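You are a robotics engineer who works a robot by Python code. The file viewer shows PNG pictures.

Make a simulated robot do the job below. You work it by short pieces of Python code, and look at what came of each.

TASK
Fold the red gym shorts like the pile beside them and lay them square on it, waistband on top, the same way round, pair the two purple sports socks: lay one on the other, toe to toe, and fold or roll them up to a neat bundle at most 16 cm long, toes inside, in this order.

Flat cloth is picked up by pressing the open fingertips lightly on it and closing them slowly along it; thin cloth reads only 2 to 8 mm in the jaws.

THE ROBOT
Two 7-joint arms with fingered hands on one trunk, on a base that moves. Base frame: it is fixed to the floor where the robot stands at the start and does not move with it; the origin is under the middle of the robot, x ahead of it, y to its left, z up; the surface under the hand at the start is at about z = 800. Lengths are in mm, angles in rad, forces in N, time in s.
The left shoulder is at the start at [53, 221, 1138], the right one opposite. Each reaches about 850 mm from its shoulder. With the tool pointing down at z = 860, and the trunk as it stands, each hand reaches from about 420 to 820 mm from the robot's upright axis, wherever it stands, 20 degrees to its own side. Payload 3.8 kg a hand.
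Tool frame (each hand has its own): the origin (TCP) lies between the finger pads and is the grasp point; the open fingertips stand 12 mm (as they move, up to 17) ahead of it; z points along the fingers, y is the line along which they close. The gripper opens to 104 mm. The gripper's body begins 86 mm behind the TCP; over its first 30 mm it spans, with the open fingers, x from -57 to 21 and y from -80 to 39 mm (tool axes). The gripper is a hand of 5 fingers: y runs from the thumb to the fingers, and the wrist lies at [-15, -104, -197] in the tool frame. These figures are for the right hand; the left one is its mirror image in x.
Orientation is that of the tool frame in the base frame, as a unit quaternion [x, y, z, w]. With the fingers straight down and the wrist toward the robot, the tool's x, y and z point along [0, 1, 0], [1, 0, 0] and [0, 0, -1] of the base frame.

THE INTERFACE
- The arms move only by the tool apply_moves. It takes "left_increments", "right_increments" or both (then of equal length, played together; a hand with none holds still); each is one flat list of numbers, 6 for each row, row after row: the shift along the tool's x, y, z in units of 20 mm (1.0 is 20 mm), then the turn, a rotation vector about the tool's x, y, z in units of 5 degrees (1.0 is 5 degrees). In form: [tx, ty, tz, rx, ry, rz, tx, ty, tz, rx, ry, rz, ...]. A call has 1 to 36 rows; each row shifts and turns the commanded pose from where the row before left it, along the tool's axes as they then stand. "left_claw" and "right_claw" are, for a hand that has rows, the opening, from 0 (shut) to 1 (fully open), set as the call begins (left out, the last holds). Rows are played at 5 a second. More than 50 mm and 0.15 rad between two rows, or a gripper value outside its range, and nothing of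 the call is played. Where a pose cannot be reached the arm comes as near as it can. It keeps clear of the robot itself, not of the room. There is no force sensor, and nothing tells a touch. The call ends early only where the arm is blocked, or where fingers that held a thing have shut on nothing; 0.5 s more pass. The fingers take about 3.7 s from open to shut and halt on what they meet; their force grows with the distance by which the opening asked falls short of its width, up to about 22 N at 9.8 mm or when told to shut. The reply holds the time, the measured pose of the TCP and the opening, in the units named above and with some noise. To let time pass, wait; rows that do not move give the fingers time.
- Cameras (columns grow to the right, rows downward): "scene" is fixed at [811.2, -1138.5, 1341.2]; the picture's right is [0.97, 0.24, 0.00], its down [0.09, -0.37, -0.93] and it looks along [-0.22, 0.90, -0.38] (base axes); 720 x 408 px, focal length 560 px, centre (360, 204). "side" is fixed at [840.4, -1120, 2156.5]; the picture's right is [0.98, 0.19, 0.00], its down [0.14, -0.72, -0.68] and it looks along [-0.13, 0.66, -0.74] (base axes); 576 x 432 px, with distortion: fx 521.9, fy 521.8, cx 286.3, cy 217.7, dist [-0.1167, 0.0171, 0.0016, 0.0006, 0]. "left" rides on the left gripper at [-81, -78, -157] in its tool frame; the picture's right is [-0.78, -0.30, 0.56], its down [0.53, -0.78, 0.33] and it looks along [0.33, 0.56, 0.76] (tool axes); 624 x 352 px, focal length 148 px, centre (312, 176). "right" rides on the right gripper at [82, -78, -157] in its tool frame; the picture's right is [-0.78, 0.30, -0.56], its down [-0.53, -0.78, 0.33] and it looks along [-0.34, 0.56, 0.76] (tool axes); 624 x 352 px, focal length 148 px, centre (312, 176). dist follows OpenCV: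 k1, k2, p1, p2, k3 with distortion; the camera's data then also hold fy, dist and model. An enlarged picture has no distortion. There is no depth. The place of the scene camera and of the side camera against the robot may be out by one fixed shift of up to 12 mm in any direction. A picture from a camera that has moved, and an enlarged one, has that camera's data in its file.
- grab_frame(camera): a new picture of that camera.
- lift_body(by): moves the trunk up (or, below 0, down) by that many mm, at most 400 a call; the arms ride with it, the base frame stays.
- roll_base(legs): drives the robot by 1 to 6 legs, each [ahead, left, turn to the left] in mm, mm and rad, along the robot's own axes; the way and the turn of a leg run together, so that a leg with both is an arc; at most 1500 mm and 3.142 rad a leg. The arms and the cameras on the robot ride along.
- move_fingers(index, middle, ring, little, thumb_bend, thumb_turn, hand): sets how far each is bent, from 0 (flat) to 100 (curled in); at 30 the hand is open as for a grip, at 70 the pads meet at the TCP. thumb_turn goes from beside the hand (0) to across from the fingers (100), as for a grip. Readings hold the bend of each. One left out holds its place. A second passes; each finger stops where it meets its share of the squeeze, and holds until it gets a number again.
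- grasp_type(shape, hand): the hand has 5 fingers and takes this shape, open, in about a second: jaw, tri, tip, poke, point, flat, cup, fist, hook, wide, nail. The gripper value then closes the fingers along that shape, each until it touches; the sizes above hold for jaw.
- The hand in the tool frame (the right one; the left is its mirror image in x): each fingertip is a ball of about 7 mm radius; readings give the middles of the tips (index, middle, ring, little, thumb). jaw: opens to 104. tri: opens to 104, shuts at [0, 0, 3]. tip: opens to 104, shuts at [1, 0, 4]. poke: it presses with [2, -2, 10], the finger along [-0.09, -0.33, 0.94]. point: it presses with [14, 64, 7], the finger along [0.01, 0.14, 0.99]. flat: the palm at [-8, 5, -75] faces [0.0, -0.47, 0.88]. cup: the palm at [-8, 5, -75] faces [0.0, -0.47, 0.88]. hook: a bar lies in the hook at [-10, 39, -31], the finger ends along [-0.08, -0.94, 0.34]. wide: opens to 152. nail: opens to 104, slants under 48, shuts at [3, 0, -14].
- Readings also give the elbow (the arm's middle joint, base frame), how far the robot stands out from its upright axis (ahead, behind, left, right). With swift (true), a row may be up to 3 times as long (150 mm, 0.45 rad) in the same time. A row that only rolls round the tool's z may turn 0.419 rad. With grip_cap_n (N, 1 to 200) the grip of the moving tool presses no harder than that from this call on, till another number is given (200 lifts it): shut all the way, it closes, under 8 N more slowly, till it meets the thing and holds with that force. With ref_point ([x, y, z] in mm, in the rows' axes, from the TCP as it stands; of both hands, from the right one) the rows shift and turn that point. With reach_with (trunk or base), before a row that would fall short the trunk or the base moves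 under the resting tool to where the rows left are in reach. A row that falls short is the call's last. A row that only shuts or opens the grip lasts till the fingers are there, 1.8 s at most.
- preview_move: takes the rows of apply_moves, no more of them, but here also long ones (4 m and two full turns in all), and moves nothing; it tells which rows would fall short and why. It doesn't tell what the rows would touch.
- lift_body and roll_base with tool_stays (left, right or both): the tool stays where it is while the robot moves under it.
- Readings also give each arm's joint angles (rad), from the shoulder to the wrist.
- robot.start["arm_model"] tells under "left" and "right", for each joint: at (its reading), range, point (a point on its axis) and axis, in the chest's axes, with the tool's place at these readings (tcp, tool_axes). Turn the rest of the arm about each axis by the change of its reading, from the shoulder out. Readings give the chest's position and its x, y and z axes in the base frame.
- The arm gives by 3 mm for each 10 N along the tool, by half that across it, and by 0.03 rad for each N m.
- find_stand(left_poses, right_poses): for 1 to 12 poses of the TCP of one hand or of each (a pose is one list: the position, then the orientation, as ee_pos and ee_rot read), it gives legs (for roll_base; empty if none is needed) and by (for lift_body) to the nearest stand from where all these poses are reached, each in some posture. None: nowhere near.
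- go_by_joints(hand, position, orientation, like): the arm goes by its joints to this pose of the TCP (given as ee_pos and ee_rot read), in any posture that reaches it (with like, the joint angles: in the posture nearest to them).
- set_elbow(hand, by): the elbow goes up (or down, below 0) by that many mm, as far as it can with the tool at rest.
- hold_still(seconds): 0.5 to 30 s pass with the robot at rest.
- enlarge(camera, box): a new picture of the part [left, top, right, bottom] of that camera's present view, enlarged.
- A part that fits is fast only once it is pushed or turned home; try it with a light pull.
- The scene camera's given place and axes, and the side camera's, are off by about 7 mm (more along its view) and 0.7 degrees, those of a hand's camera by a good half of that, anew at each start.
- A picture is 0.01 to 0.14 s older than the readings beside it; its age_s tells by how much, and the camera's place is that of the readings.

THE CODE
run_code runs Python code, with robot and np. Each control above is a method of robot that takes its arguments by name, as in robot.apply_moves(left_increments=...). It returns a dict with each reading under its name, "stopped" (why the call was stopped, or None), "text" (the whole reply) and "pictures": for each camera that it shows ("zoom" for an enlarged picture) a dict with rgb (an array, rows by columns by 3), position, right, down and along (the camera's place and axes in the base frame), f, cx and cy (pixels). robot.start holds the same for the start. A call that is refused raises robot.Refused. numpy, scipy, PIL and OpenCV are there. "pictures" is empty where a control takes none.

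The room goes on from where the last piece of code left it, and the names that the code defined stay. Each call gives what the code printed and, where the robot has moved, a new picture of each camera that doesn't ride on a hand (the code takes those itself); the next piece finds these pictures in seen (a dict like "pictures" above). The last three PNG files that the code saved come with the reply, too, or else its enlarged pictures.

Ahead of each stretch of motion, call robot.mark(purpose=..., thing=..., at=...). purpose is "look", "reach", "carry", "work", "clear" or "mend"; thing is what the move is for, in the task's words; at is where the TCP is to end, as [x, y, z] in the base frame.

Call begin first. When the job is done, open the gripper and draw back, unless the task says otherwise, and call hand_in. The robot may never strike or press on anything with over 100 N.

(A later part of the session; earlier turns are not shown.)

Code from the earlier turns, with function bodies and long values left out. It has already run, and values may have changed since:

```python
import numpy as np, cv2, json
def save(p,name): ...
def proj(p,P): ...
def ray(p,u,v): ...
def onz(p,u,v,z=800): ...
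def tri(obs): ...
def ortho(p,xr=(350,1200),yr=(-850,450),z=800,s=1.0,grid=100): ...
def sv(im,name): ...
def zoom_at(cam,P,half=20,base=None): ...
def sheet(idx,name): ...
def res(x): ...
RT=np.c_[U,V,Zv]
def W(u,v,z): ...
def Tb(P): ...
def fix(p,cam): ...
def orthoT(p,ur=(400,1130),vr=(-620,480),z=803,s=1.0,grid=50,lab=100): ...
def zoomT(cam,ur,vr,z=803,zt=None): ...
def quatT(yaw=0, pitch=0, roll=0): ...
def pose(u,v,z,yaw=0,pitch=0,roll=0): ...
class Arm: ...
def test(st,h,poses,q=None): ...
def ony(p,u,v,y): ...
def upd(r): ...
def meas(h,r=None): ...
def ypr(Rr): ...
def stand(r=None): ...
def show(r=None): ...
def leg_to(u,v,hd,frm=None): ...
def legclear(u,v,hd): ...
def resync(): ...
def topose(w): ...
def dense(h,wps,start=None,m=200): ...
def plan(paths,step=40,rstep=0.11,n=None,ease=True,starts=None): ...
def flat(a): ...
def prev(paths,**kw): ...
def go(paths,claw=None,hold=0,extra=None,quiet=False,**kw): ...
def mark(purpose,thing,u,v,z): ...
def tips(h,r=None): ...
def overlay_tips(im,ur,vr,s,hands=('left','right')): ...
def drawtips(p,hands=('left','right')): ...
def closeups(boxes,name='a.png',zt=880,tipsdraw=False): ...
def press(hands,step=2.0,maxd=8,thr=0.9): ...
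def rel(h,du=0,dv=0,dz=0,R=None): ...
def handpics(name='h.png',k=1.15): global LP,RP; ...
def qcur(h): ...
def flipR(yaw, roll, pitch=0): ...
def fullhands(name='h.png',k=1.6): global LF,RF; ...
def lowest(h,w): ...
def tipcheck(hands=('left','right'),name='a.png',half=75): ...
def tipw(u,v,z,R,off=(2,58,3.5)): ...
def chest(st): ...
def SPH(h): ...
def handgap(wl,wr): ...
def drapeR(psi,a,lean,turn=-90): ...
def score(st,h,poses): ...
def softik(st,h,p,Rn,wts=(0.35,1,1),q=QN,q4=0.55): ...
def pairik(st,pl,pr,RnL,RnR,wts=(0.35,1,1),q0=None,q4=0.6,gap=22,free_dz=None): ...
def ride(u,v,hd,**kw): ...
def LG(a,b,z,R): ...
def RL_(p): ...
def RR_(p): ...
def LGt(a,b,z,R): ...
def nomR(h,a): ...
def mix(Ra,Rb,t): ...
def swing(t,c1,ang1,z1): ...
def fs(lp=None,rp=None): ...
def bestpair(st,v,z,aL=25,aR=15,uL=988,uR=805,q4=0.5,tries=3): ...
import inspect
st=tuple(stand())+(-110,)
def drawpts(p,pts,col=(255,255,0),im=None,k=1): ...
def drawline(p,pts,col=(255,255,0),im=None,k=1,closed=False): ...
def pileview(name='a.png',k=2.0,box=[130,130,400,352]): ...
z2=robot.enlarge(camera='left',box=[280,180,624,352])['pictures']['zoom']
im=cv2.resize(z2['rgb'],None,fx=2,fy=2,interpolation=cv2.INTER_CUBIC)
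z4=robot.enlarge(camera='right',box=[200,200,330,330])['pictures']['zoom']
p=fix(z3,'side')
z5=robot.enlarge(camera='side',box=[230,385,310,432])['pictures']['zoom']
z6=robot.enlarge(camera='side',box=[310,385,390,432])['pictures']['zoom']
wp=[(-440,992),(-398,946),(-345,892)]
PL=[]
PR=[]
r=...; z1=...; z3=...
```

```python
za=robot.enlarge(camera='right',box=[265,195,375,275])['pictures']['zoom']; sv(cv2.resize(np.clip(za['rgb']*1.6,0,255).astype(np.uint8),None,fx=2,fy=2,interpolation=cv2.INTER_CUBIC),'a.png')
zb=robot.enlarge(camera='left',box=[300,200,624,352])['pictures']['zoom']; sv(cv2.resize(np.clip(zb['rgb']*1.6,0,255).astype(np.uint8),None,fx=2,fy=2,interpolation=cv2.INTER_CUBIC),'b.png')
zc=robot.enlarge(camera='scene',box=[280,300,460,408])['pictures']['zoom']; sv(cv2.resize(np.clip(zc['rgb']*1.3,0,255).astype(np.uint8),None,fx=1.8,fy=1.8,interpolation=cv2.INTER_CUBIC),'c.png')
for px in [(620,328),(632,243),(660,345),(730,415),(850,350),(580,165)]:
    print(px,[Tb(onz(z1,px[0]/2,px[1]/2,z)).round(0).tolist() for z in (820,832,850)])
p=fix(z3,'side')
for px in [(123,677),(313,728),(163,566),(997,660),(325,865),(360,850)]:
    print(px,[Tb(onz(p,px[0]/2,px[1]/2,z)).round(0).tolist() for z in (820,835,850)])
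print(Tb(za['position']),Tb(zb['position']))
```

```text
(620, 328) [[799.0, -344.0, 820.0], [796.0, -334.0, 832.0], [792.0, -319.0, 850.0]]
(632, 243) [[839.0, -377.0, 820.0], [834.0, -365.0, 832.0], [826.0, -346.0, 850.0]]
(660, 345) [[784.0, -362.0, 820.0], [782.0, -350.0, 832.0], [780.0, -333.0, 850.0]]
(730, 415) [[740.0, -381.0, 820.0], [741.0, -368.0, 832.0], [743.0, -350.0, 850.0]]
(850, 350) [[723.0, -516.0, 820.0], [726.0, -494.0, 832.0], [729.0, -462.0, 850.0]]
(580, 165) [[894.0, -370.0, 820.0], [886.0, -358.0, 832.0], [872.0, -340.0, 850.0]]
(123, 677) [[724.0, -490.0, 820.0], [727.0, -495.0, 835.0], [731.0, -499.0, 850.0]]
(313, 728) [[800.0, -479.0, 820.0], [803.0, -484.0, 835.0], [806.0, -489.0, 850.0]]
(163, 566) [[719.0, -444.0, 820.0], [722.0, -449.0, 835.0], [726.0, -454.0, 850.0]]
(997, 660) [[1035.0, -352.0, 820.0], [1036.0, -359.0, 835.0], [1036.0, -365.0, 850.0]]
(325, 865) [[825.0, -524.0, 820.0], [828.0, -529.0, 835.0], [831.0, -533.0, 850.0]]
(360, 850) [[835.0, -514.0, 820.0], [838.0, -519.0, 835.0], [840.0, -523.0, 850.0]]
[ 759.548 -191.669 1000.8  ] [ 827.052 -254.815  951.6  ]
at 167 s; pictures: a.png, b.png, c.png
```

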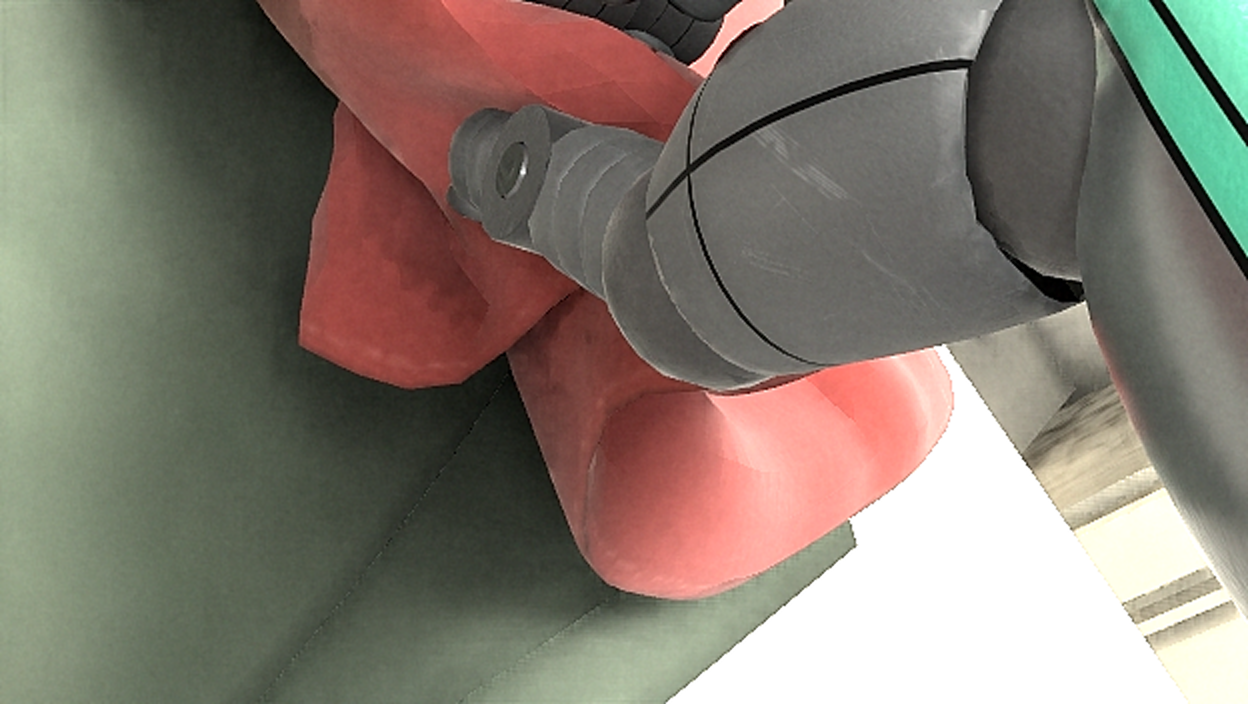

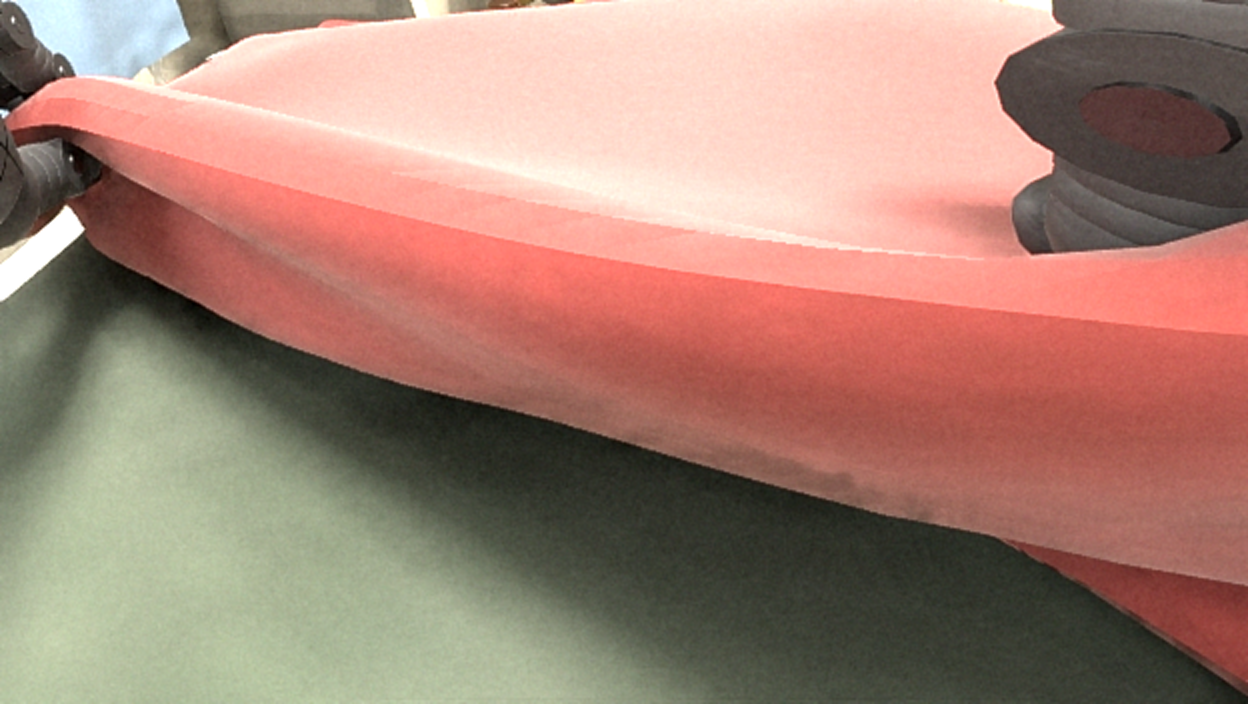

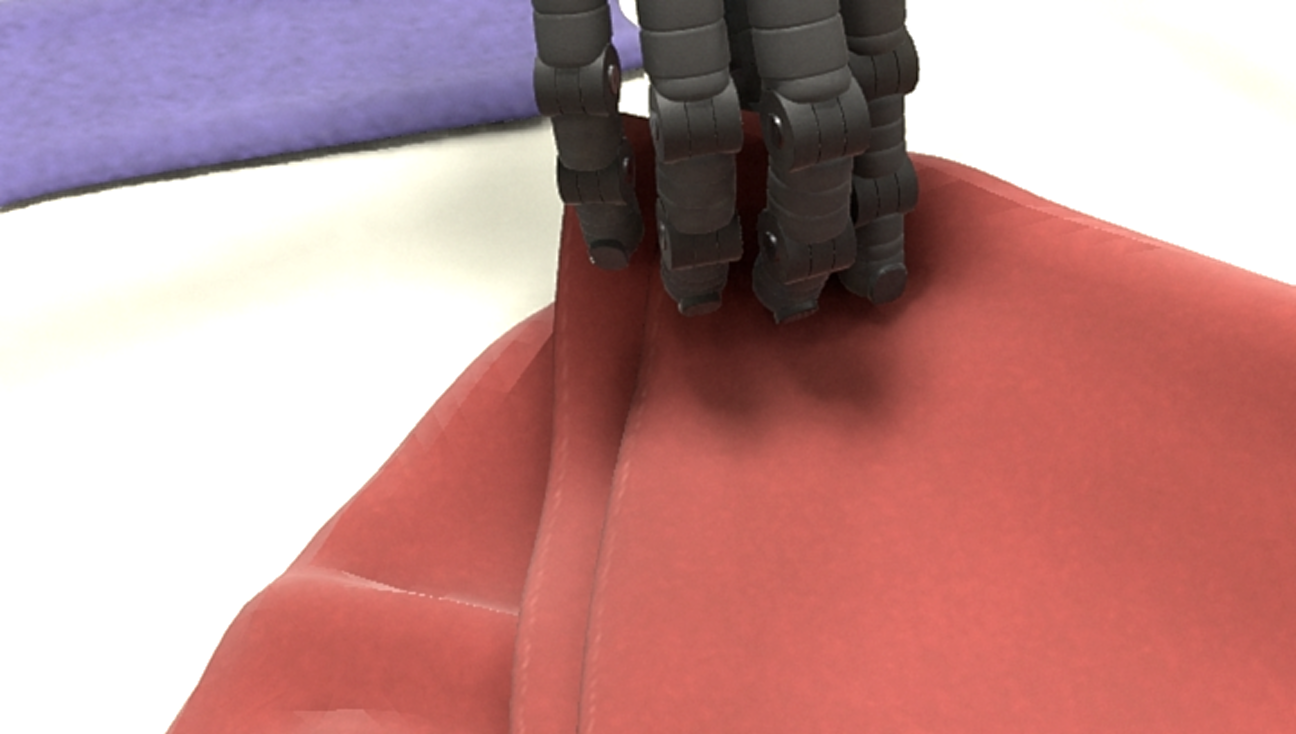

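```python
def pairpath(wp,aR=15,aL=25):
    PL=[];PR=[]
    for w in wp:
        du,v,z=w[:3]; ar=w[3] if len(w)>3 else aR
        a=bestpair(st,v,z,aL=aL,aR=ar,uL=988+du,uR=803+du); print(w,'cost %.1f e %.1f gap %.0f'%(a['cost'],a['e'],a['gap']),a['dl'].round(0),a['dr'].round(0),'zR',(RT.T@a['RR'].as_matrix())[:,2].round(2),'zL',(RT.T@a['RL'].as_matrix())[:,2].round(2))
        PL.append((988+du,v-3,z+2,a['RL'])); PR.append((803+du,v+4,z-1,a['RR']))
    return PL,PR
PL,PR=pairpath([(0,-410,965,20),(-20,-490,1058,30),(-35,-530,1060,38),(-35,-533,1025,38)])
r=prev({'left':PL,'right':PR},step=22,rstep=0.07)
PL2,PR2=pairpath([(-35,-533,988,38),(-10,-470,982,38),(0,-425,965,35),(0,-345,895,25)])
r=prev({'left':PL+PL2,'right':PR+PR2},step=35,rstep=0.1)
for A_,B_ in zip(PL+PL2,PR+PR2): print(round(handgap(A_,B_)),end=' ')
```

```text
(0, -410, 965, 20) cost 0.0 e 0.1 gap 24 [-7. -3. 11.] [ 2. -2.  7.] zR [ 0.23 -0.48 -0.85] zL [ 0.28 -0.66 -0.7 ]
(-20, -490, 1058, 30) cost 0.0 e 0.3 gap 22 [-15.  -4.  10.] [ 0. -2.  6.] zR [ 0.22 -0.64 -0.74] zL [ 0.28 -0.75 -0.6 ]
(-35, -530, 1060, 38) cost 0.0 e 0.0 gap 22 [-11.  -4.  12.] [-0. -1. 13.] zR [ 0.31 -0.71 -0.63] zL [ 0.3  -0.69 -0.66]
(-35, -533, 1025, 38) cost 0.0 e 0.2 gap 30 [-9. -4. 11.] [ 1. -3. 19.] zR [ 0.4  -0.66 -0.63] zL [ 0.28 -0.69 -0.67]
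17 rows: every row is in reach
left fingertips at the last pose, as now bent (base frame): [[815.0, -728.0, 1027.0], [829.0, -723.0, 1024.0], [847.0, -714.0, 1022.0], [858.0, -699.0, 1028.0], [814.0, -716.0, 1014.0]]
right fingertips at the last pose, as now bent (base frame): [[653.0, -680.0, 1023.0], [638.0, -688.0, 1026.0], [621.0, -692.0, 1031.0], [605.0, -692.0, 1045.0], [638.0, -674.0, 1012.0]]
(-35, -533, 988, 38) cost 0.0 e 0.1 gap 24 [-10.  -4.  11.] [ 2. -1. 11.] zR [ 0.28 -0.7  -0.66] zL [ 0.28 -0.69 -0.67]
(-10, -470, 982, 38) cost 0.0 e 0.1 gap 23 [-5. -3. 11.] [ 1. -2. 12.] zR [ 0.3  -0.7  -0.65] zL [ 0.27 -0.63 -0.73]
(0, -425, 965, 35) cost 0.0 e 0.1 gap 26 [-3. -3. 10.] [ 2. -1. 10.] zR [ 0.27 -0.66 -0.7 ] zL [ 0.26 -0.61 -0.75]
(0, -345, 895, 25) cost 0.0 e 0.1 gap 42 [-6. -4. 10.] [ 9. -4. 19.] zR [ 0.36 -0.38 -0.85] zL [ 0.27 -0.64 -0.72]
20 rows: every row is in reach
left fingertips at the last pose, as now bent (base frame): [[888.0, -551.0, 897.0], [902.0, -546.0, 894.0], [920.0, -537.0, 893.0], [931.0, -523.0, 899.0], [887.0, -538.0, 885.0]]
right fingertips at the last pose, as now bent (base frame): [[726.0, -504.0, 892.0], [711.0, -512.0, 892.0], [694.0, -518.0, 896.0], [679.0, -523.0, 908.0], [711.0, -494.0, 884.0]]
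23 21 21 30 24 22 26 42
at 167 s; pictures: scene, side
```

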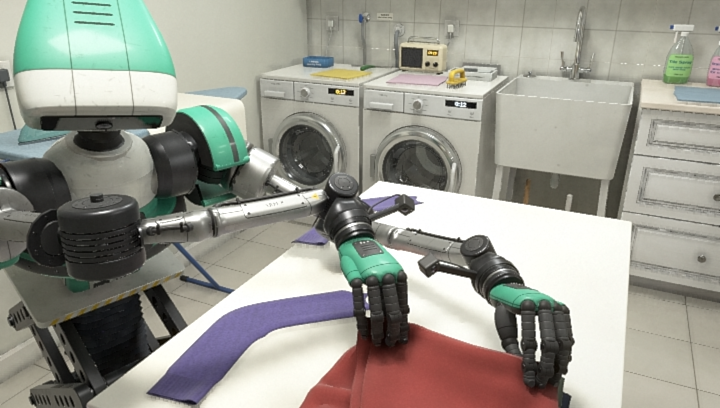

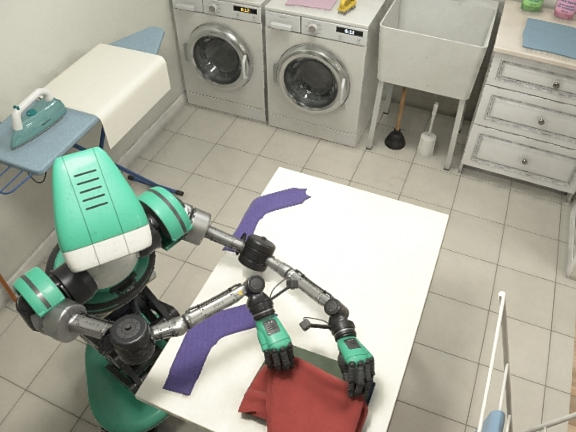

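```python
PL,PR=pairpath([(0,-410,965,20),(-12,-490,1058,30),(-20,-530,1062,38),(-20,-535,1028,38)])
r=prev({'left':PL,'right':PR},step=22,rstep=0.07)
if 'every row' in r['text']:
    mark('mend','red gym shorts',968,-538,1030)
    r=go({'left':PL,'right':PR},step=22,rstep=0.07,hold=1)
    z1=pileview(box=[130,130,440,352]); fullhands('h.png')
    z3=robot.enlarge(camera='side',box=[220,320,390,432])['pictures']['zoom']; sv(cv2.resize(z3['rgb'],None,fx=2,fy=2,interpolation=cv2.INTER_CUBIC),'b.png')
```

```text
(0, -410, 965, 20) cost 0.0 e 0.1 gap 24 [-7. -3. 11.] [ 2. -2.  7.] zR [ 0.23 -0.48 -0.85] zL [ 0.28 -0.66 -0.7 ]
(-12, -490, 1058, 30) cost 0.0 e 0.0 gap 22 [-18.  -5.  12.] [ 3. -2.  8.] zR [ 0.25 -0.59 -0.76] zL [ 0.32 -0.77 -0.55]
(-20, -530, 1062, 38) cost 0.1 e 0.1 gap 22 [-19.  -0.  17.] [ 2. -5. 13.] zR [ 0.35 -0.68 -0.64] zL [ 0.32 -0.76 -0.56]
(-20, -535, 1028, 38) cost 0.1 e 0.2 gap 22 [-20.  -6.  14.] [ 1. -2. 15.] zR [ 0.35 -0.68 -0.64] zL [ 0.35 -0.78 -0.52]
17 rows: every row is in reach
left fingertips at the last pose, as now bent (base frame): [[830.0, -734.0, 1031.0], [844.0, -728.0, 1028.0], [861.0, -718.0, 1024.0], [871.0, -702.0, 1026.0], [828.0, -724.0, 1016.0]]
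right fingertips at the last pose, as now bent (base frame): [[667.0, -687.0, 1026.0], [651.0, -693.0, 1029.0], [634.0, -696.0, 1034.0], [619.0, -695.0, 1047.0], [652.0, -678.0, 1015.0]]
left n 18 at [ 967.9 -537.8 1028.6] err [-0.1  0.2 -1.4] rot err [ 0.  -0.  -0.2] w 0.0 bend [71.0, 71.0, 71.0, 72.0, 63.0, 100.0] trunk 349.0
right n 18 at [ 785.1 -532.5 1027.4] err [ 2.1 -1.5  0.4] rot err [ 0.2 -0.5 -0.1] w 0.0 bend [65.0, 70.0, 71.0, 72.0, 67.0, 100.0] trunk 349.0
at 174 s; pictures: scene, side, a.png, h.png, b.png
```

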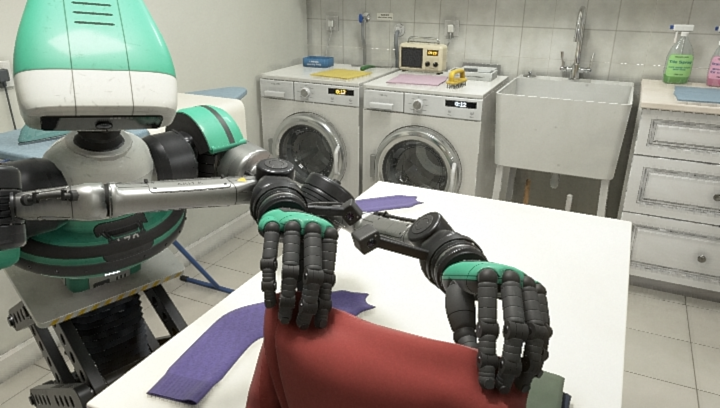

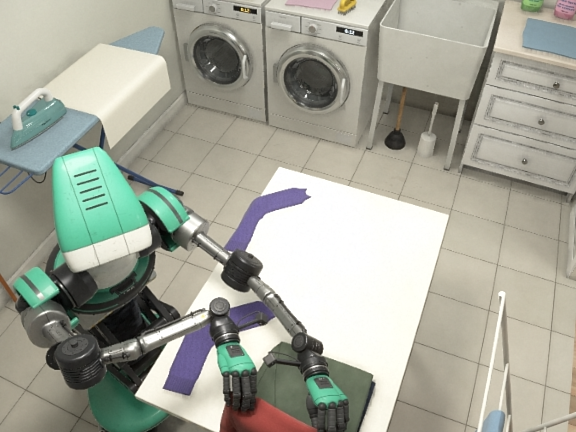

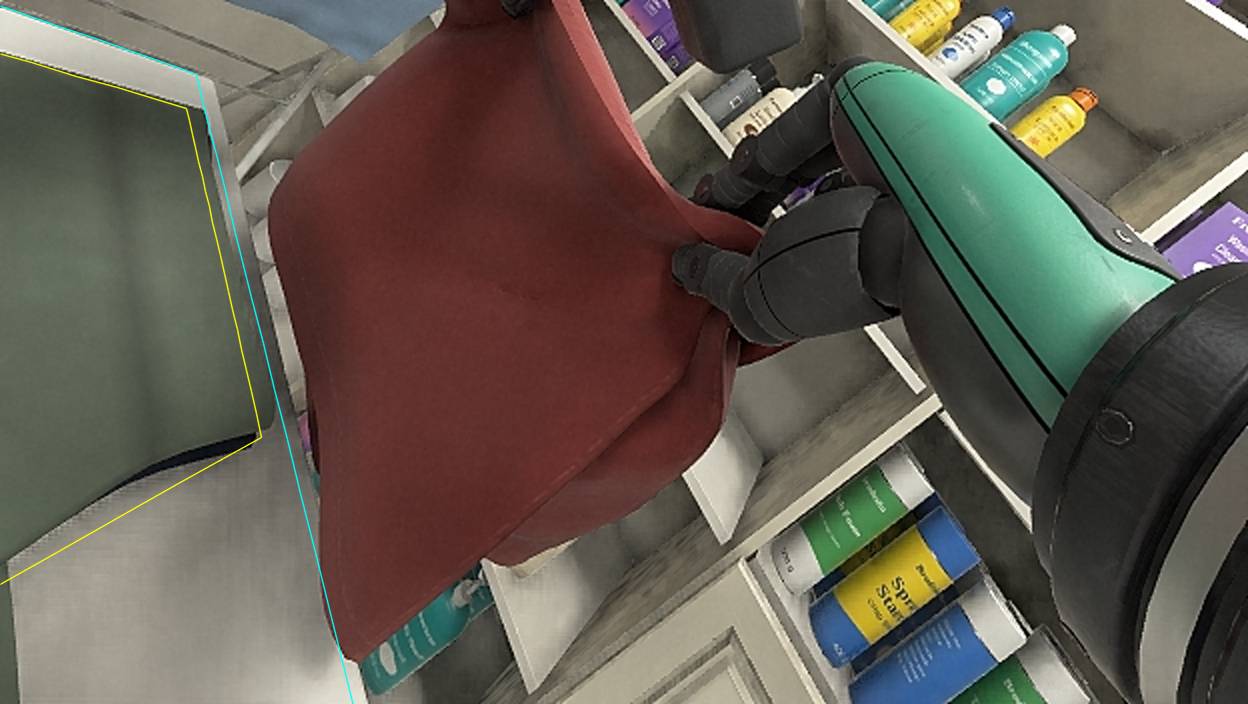

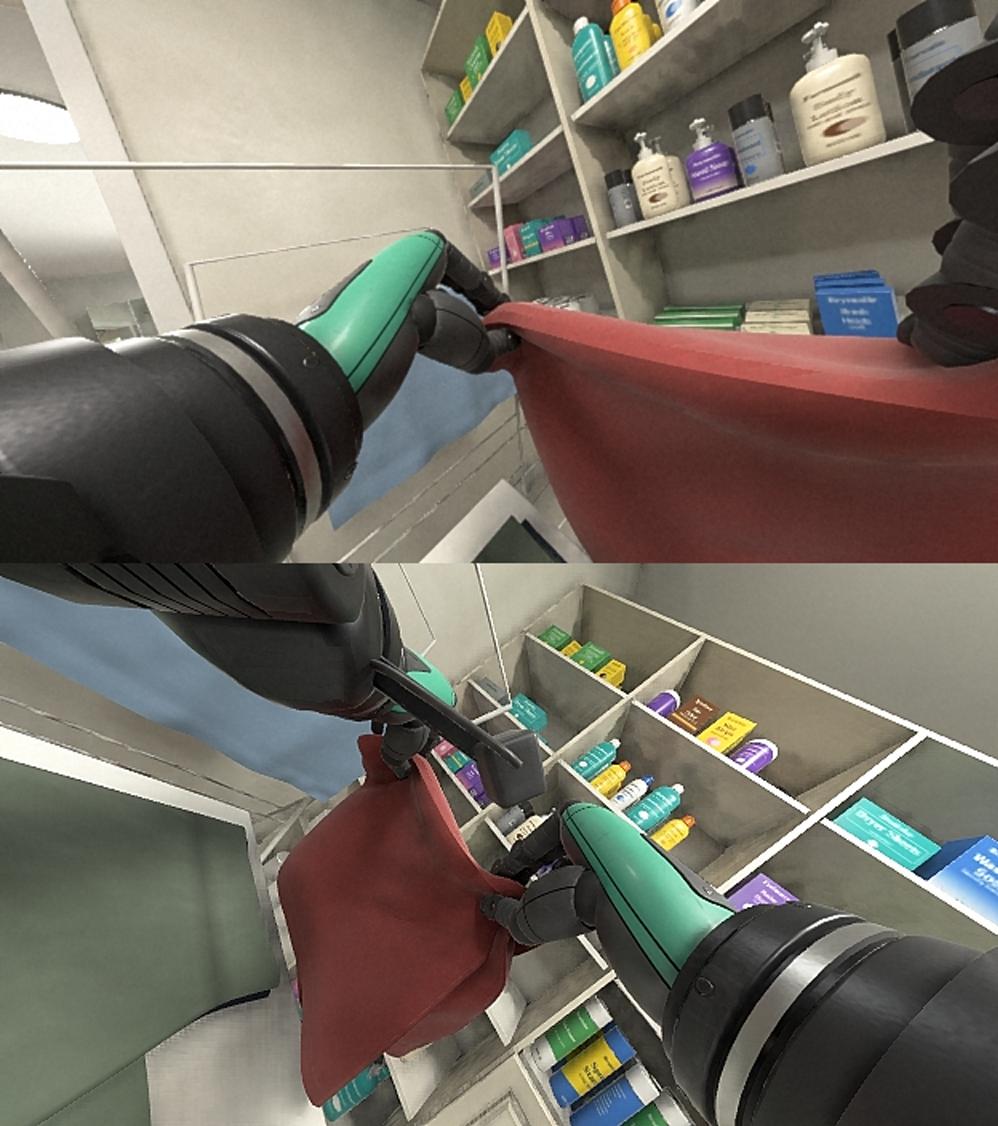

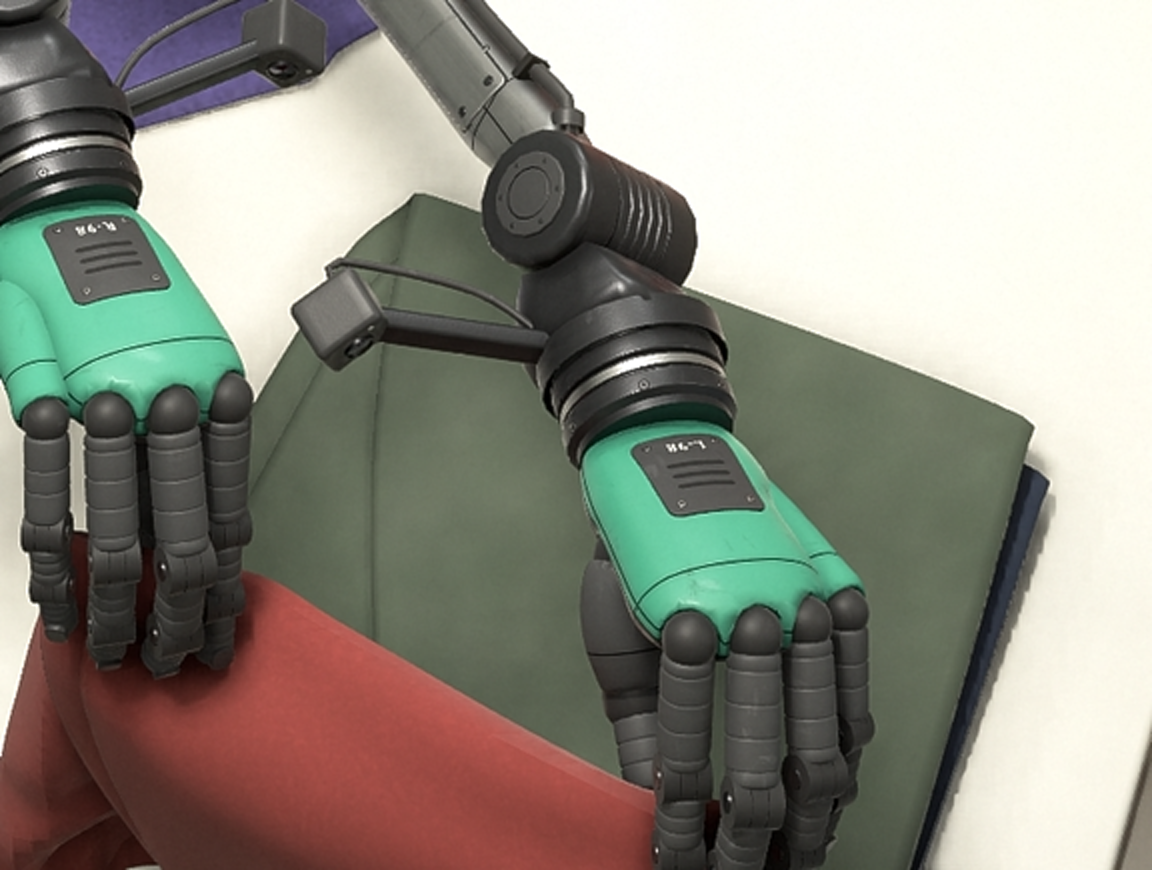

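```python
for px in [(345,658),(320,560),(305,360),(270,215),(490,562)]:
    print(px,[Tb(onz(z1,px[0]/2,px[1]/2,z)).round(0).tolist() for z in (830,850,870,890)])
PL,PR=pairpath([(-20,-528,995,38),(-14,-492,978,38),(-6,-445,966,38)])
r=prev({'left':PL,'right':PR},step=15,rstep=0.06)
if 'every row' in r['text']:
    mark('mend','red gym shorts',982,-448,968)
    r=go({'left':PL,'right':PR},step=15,rstep=0.06)
    z1=pileview(box=[130,130,440,352]); fullhands('h.png')
    z3=robot.enlarge(camera='side',box=[220,320,390,432])['pictures']['zoom']; sv(cv2.resize(z3['rgb'],None,fx=2,fy=2,interpolation=cv2.INTER_CUBIC),'b.png')
```

```text
(345, 658) [[741.0, -529.0, 830.0], [741.0, -513.0, 850.0], [741.0, -496.0, 870.0], [741.0, -479.0, 890.0]]
(320, 560) [[775.0, -529.0, 830.0], [772.0, -512.0, 850.0], [768.0, -496.0, 870.0], [765.0, -479.0, 890.0]]
(305, 360) [[859.0, -544.0, 830.0], [848.0, -526.0, 850.0], [837.0, -508.0, 870.0], [826.0, -490.0, 890.0]]
(270, 215) [[949.0, -547.0, 830.0], [930.0, -529.0, 850.0], [911.0, -511.0, 870.0], [892.0, -492.0, 890.0]]
(490, 562) [[736.0, -606.0, 830.0], [736.0, -582.0, 850.0], [736.0, -559.0, 870.0], [737.0, -535.0, 890.0]]
(-20, -528, 995, 38) cost 0.0 e 0.2 gap 22 [-19.  -4.  13.] [ 5. -3. 11.] zR [ 0.3  -0.66 -0.69] zL [ 0.32 -0.78 -0.54]
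(-14, -492, 978, 38) cost 0.0 e 0.6 gap 22 [-15.  -3.  12.] [ 2. -3. 10.] zR [ 0.29 -0.7  -0.66] zL [ 0.29 -0.75 -0.6 ]
(-6, -445, 966, 38) cost 0.0 e 0.0 gap 29 [-3. -3. 10.] [ 2. -2. 15.] zR [ 0.35 -0.67 -0.65] zL [ 0.25 -0.62 -0.75]
11 rows: every row is in reach
left fingertips at the last pose, as now bent (base frame): [[862.0, -648.0, 967.0], [876.0, -643.0, 965.0], [893.0, -634.0, 963.0], [905.0, -620.0, 970.0], [860.0, -634.0, 956.0]]
right fingertips at the last pose, as now bent (base frame): [[699.0, -602.0, 964.0], [684.0, -608.0, 967.0], [667.0, -611.0, 972.0], [651.0, -611.0, 986.0], [685.0, -593.0, 954.0]]
left n 11 at [ 981.7 -448.1  966.2] err [-0.3 -0.1 -1.8] rot err [-0.2  0.1  0.1] w 0.0 bend [71.0, 71.0, 71.0, 72.0, 63.0, 100.0] trunk 349.0
right n 11 at [ 799.1 -442.3  965.2] err [ 2.1 -1.3  0.2] rot err [-0.2 -0.8 -0.3] w 0.0 bend [65.0, 70.0, 71.0, 72.0, 67.0, 100.0] trunk 349.0
at 178 s; pictures: scene, side, a.png, h.png, b.png
```

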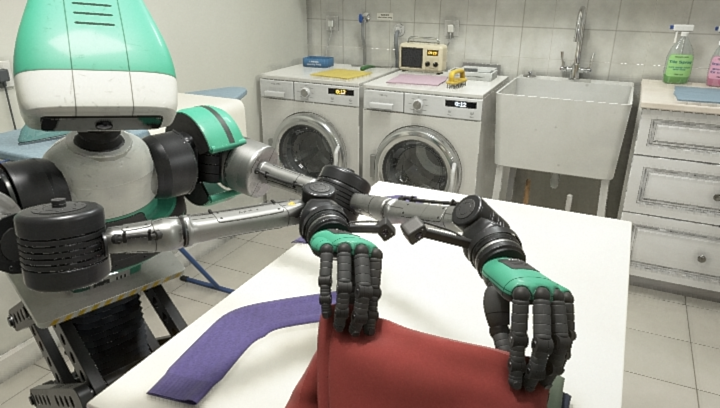

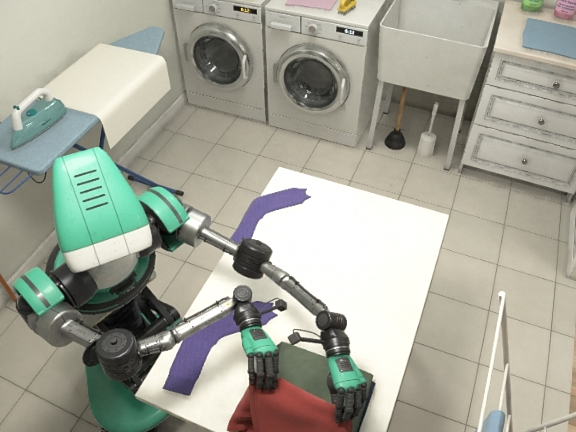

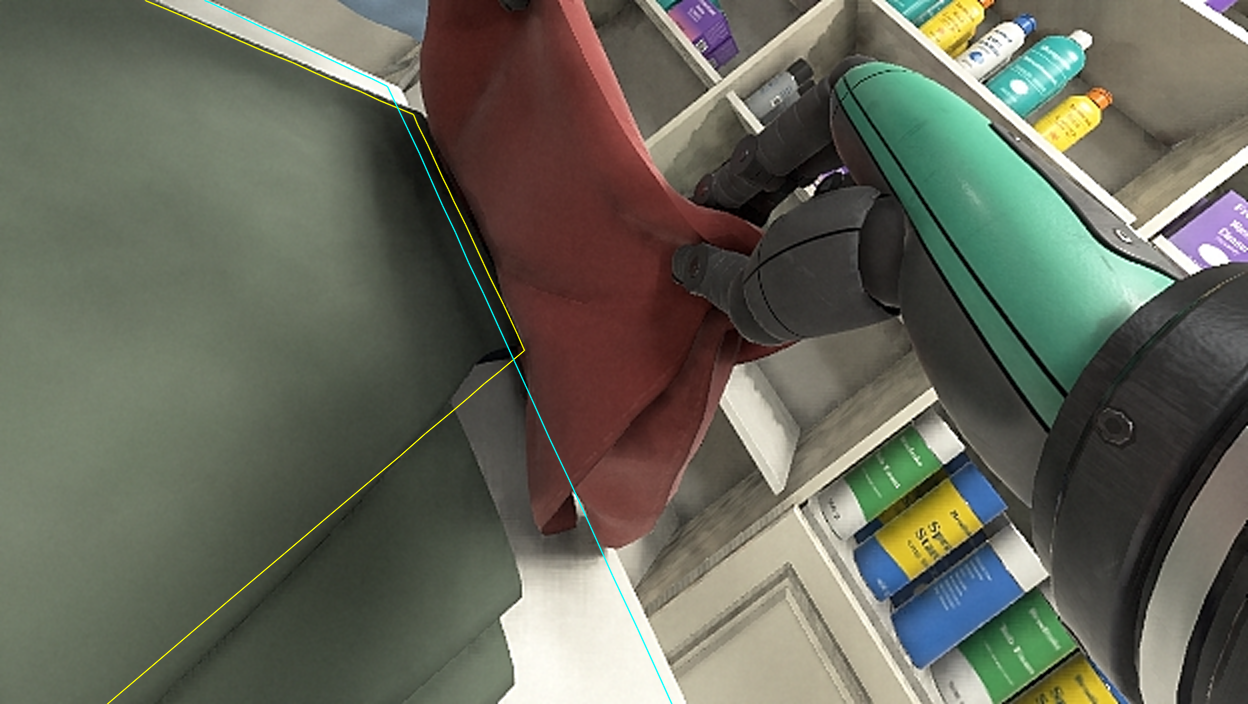

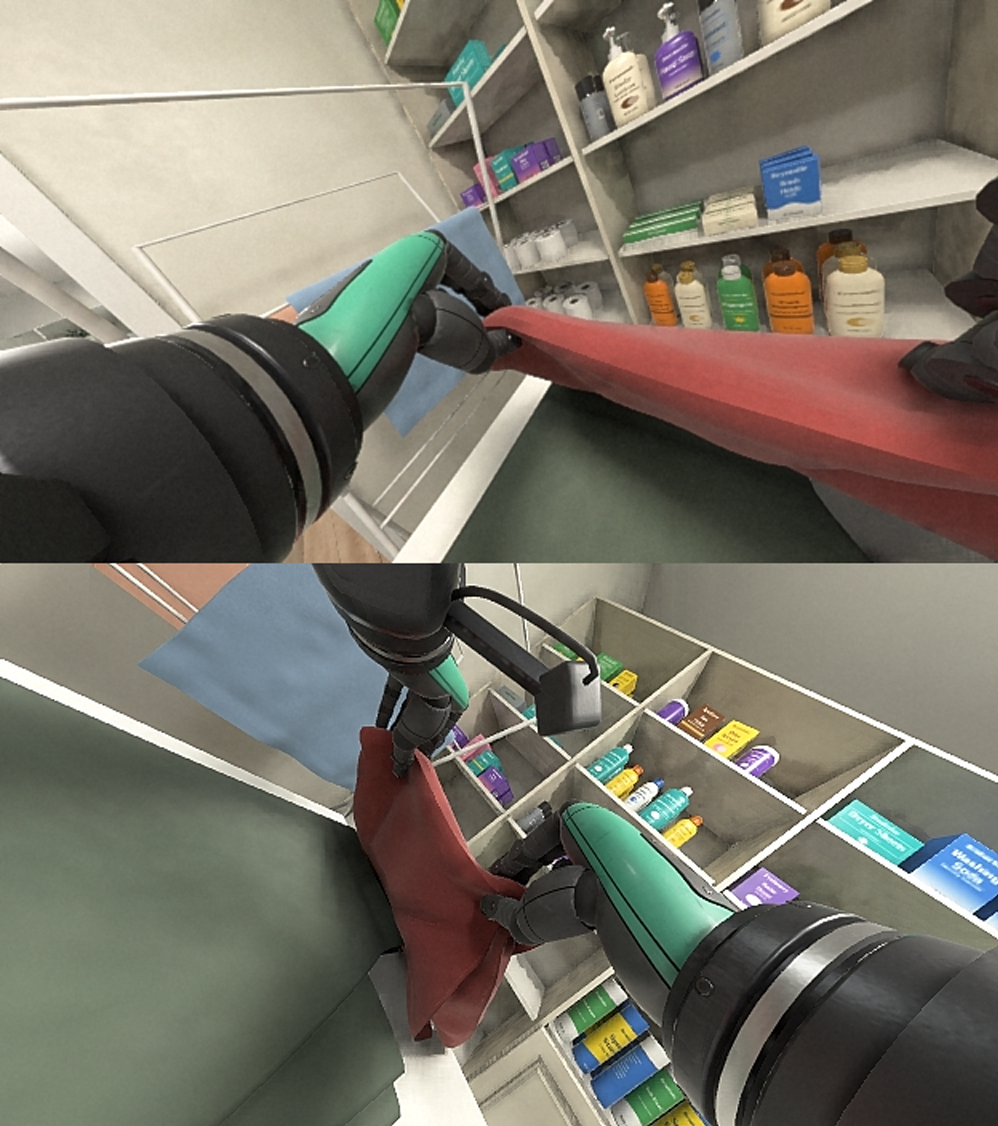

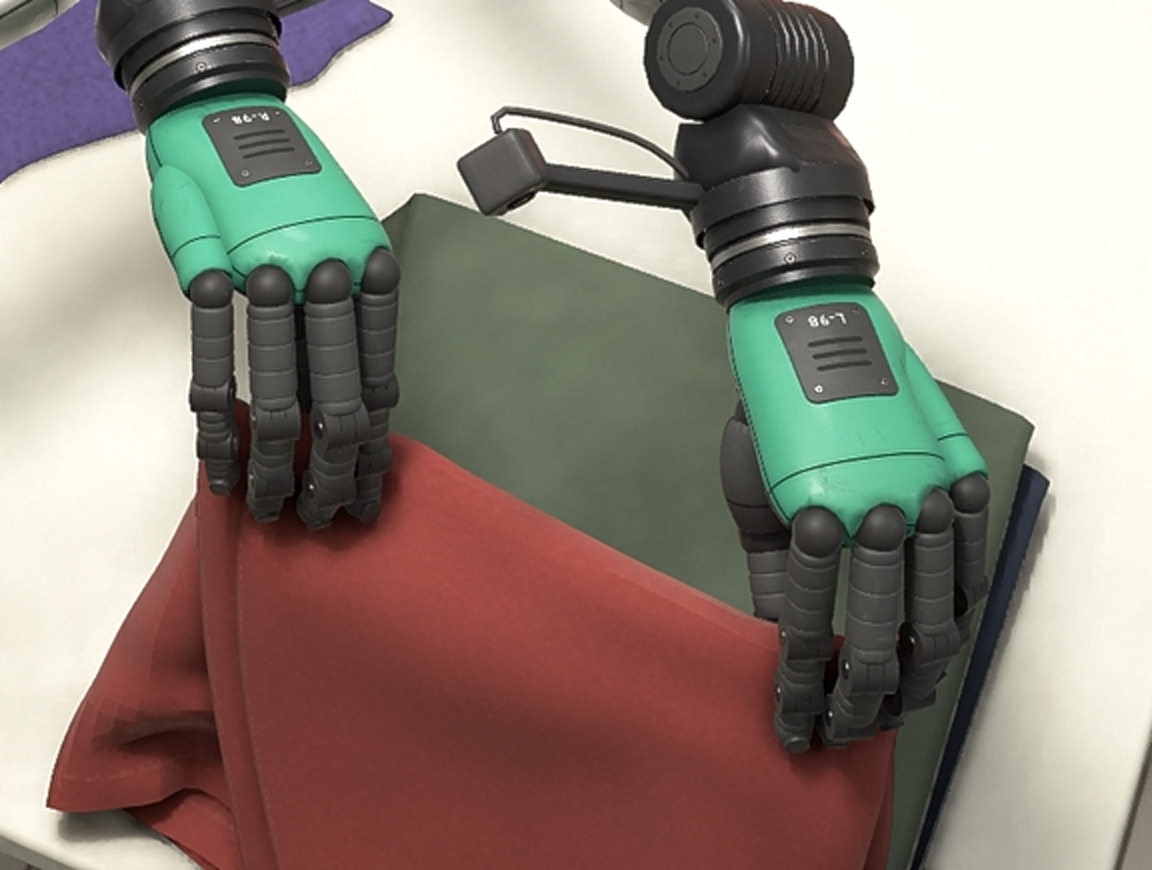

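```python
PL,PR=pairpath([(0,-392,935,36),(0,-335,890,32)])
r=prev({'left':PL,'right':PR},step=15,rstep=0.06)
if 'every row' in r['text']:
    mark('carry','red gym shorts',988,-338,892)
    r=go({'left':PL,'right':PR},step=15,rstep=0.06)
    z1=pileview(box=[130,130,440,352]); fullhands('h.png')
    z3=robot.enlarge(camera='side',box=[220,320,390,432])['pictures']['zoom']; sv(cv2.resize(z3['rgb'],None,fx=2,fy=2,interpolation=cv2.INTER_CUBIC),'b.png')
```

```text
(0, -392, 935, 36) cost 0.0 e 0.1 gap 22 [-15.  -5.  14.] [ 4. -2. 14.] zR [ 0.33 -0.63 -0.7 ] zL [ 0.33 -0.73 -0.6 ]
(0, -335, 890, 32) cost 0.1 e 0.2 gap 40 [-8. -5. 12.] [ 9. -4. 24.] zR [ 0.43 -0.45 -0.78] zL [ 0.31 -0.67 -0.68]
11 rows: every row is in reach
left fingertips at the last pose, as now bent (base frame): [[890.0, -542.0, 892.0], [904.0, -537.0, 889.0], [922.0, -527.0, 887.0], [932.0, -512.0, 893.0], [889.0, -529.0, 879.0]]
right fingertips at the last pose, as now bent (base frame): [[728.0, -493.0, 888.0], [714.0, -503.0, 888.0], [698.0, -510.0, 892.0], [683.0, -514.0, 904.0], [713.0, -486.0, 878.0]]
left n 11 at [ 986.8 -337.8  891. ] err [-1.2  0.2 -1. ] rot err [-0.1  0.1  0. ] w 0.0 bend [71.0, 71.0, 71.0, 72.0, 63.0, 100.0] trunk 349.0
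right n 11 at [ 806.  -333.1  889.1] err [ 3.  -2.1  0.1] rot err [-0.1 -0.4 -0.5] w 0.0 bend [65.0, 70.0, 72.0, 72.0, 67.0, 100.0] trunk 349.0
at 181 s; pictures: scene, side, a.png, h.png, b.png
```

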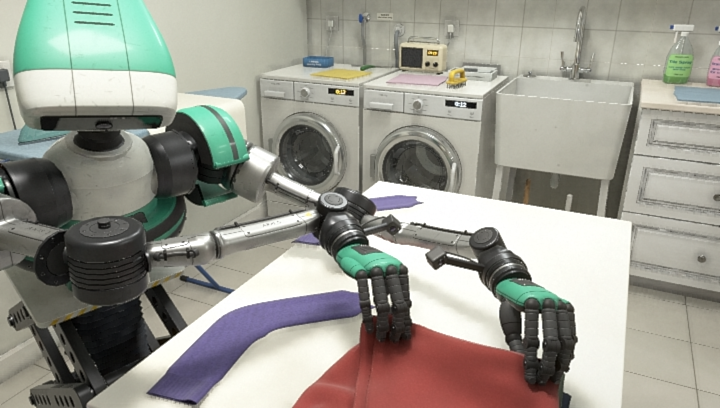

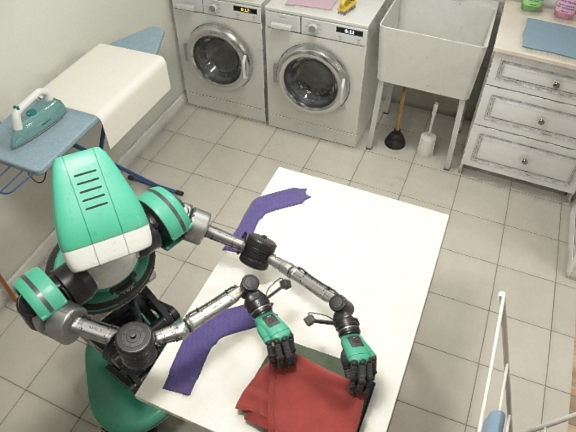

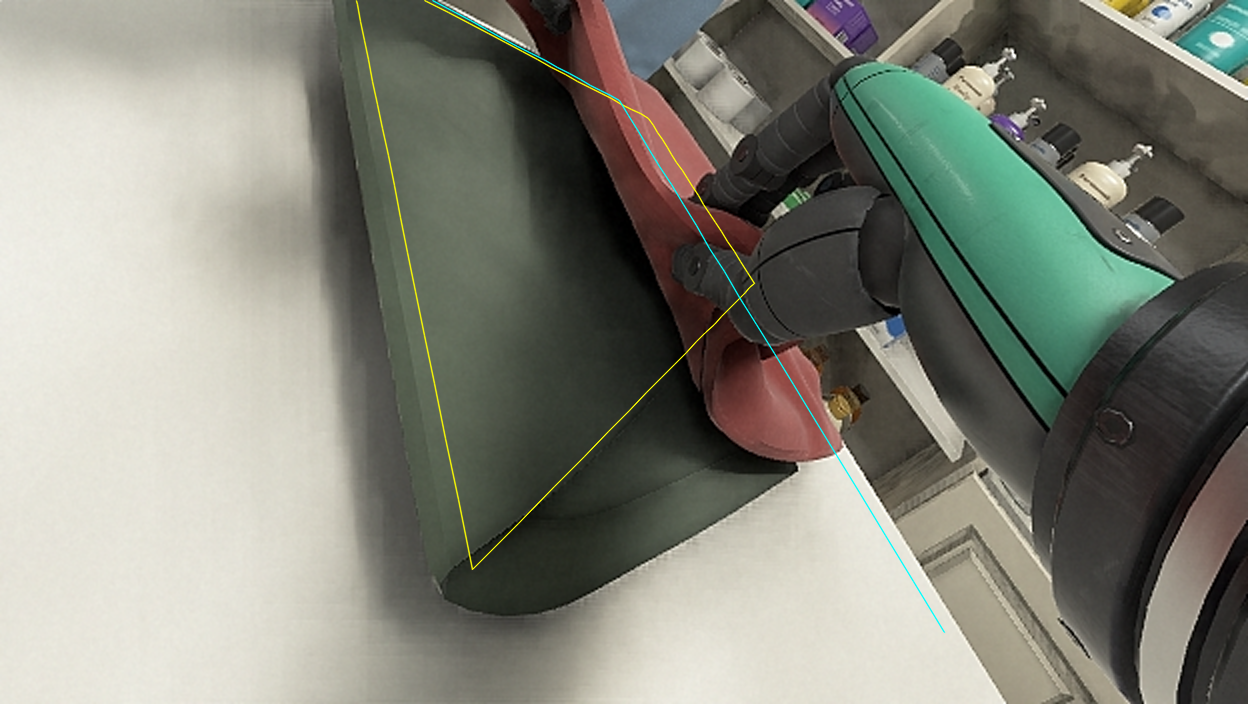

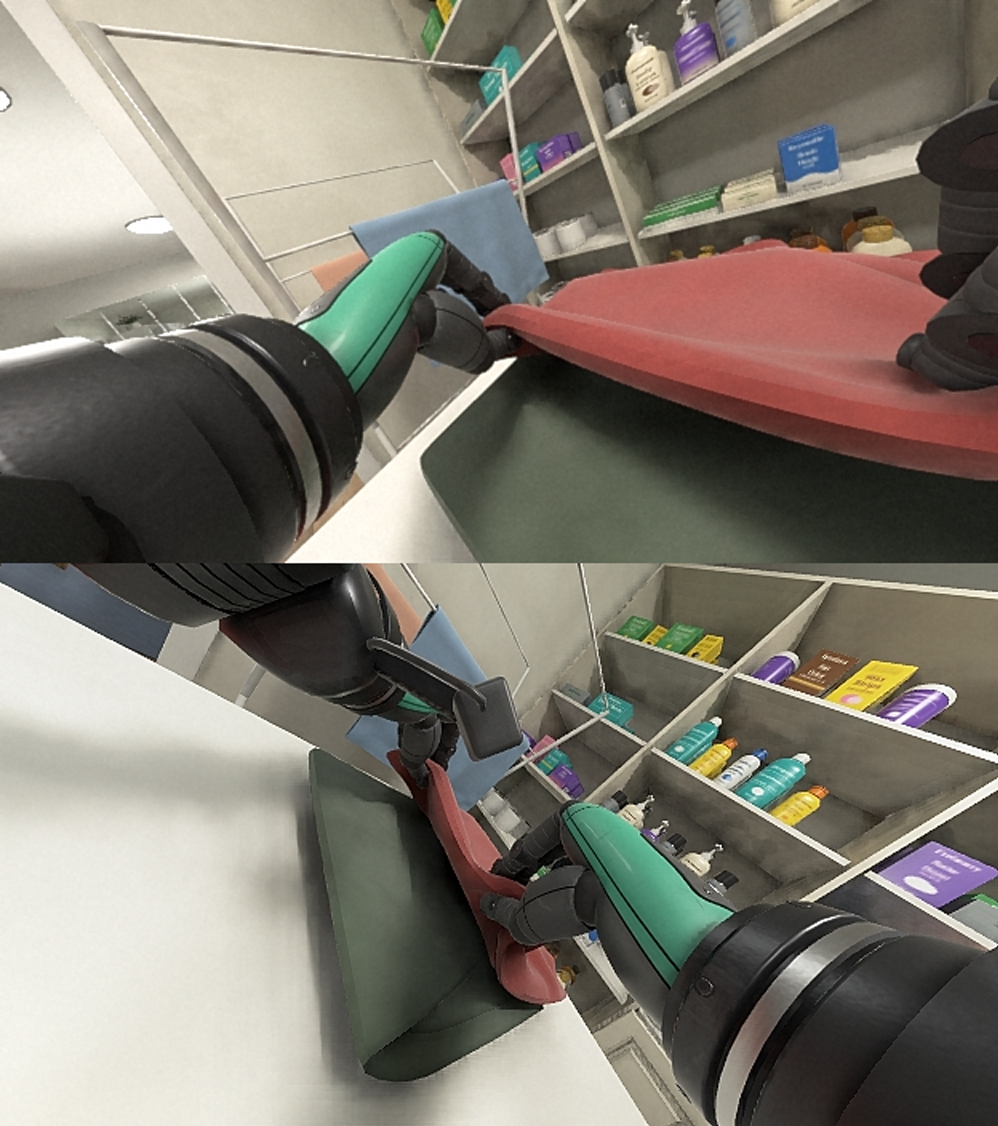

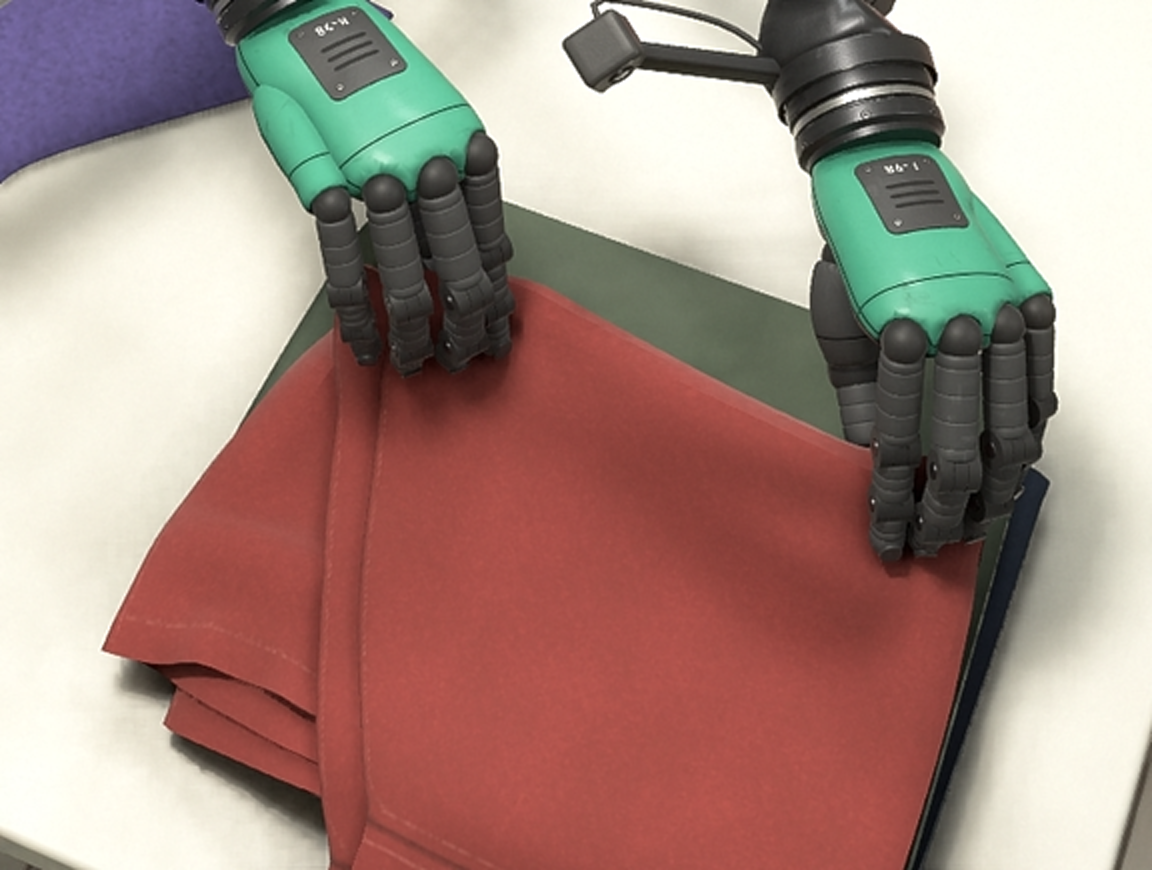

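```python
p=fix(z3,'side')
for nm,px,zs in [('upper leg corner',(104,650),(830,845)),('bottom leg corner',(163,725),(815,830)),('wb seam near',(367,820),(845,855)),('wb seam',(490,865),(845,855)),('far edge low',(903,868),(840,850)),('far edge mid',(945,720),(845,855)),('far edge top',(978,545),(860,880)),
                 ('ridge a',(520,277),(895,905,915)),('ridge b',(700,372),(890,900,910)),('ridge c',(868,446),(895,905,915)),('pile fold',(510,205),(829,)),('pile fold',(808,307),(829,)),('navy corner',(1048,483),(812,)),('green far',(1003,520),(829,)),('green far',(925,810),(829,)),('side seam1',(337,330),(890,)),('side seam1',(320,700),(845,))]:
    print(nm,[Tb(onz(p,px[0]/2,px[1]/2,z)).round(0).tolist() for z in zs])
zs=robot.enlarge(camera='scene',box=[280,290,600,408])['pictures']['zoom']; sv(cv2.resize(zs['rgb'],None,fx=2,fy=2,interpolation=cv2.INTER_CUBIC),'a.png')
print(tips('left')); print(tips('right'))
```

```text
upper leg corner [[715.0, -486.0, 830.0], [719.0, -491.0, 845.0]]
bottom leg corner [[745.0, -499.0, 815.0], [749.0, -504.0, 830.0]]
wb seam near [[837.0, -511.0, 845.0], [839.0, -514.0, 855.0]]
wb seam [[886.0, -508.0, 845.0], [887.0, -511.0, 855.0]]
far edge low [[1026.0, -449.0, 840.0], [1026.0, -452.0, 850.0]]
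far edge mid [[1024.0, -393.0, 845.0], [1025.0, -397.0, 855.0]]
far edge top [[1016.0, -329.0, 860.0], [1017.0, -338.0, 880.0]]
ridge a [[817.0, -309.0, 895.0], [819.0, -314.0, 905.0], [821.0, -319.0, 915.0]]
ridge b [[896.0, -317.0, 890.0], [897.0, -322.0, 900.0], [899.0, -327.0, 910.0]]
ridge c [[967.0, -324.0, 895.0], [968.0, -328.0, 905.0], [968.0, -333.0, 915.0]]
pile fold [[788.0, -248.0, 829.0]]
pile fold [[920.0, -244.0, 829.0]]
navy corner [[1033.0, -271.0, 812.0]]
green far [[1022.0, -301.0, 829.0]]
green far [[1027.0, -421.0, 829.0]]
side seam1 [[758.0, -356.0, 890.0]]
side seam1 [[803.0, -477.0, 845.0]]
[[ 889.301 -541.502  890.894]
 [ 903.493 -536.589  887.256]
 [ 921.127 -526.328  885.993]
 [ 931.099 -511.463  892.218]
 [ 888.275 -529.497  877.804]]
[[ 730.731 -496.58   888.626]
 [ 715.402 -504.726  888.463]
 [ 699.523 -511.108  893.147]
 [ 684.223 -515.787  905.635]
 [ 715.454 -486.417  878.563]]
at 181 s; pictures: a.png
```

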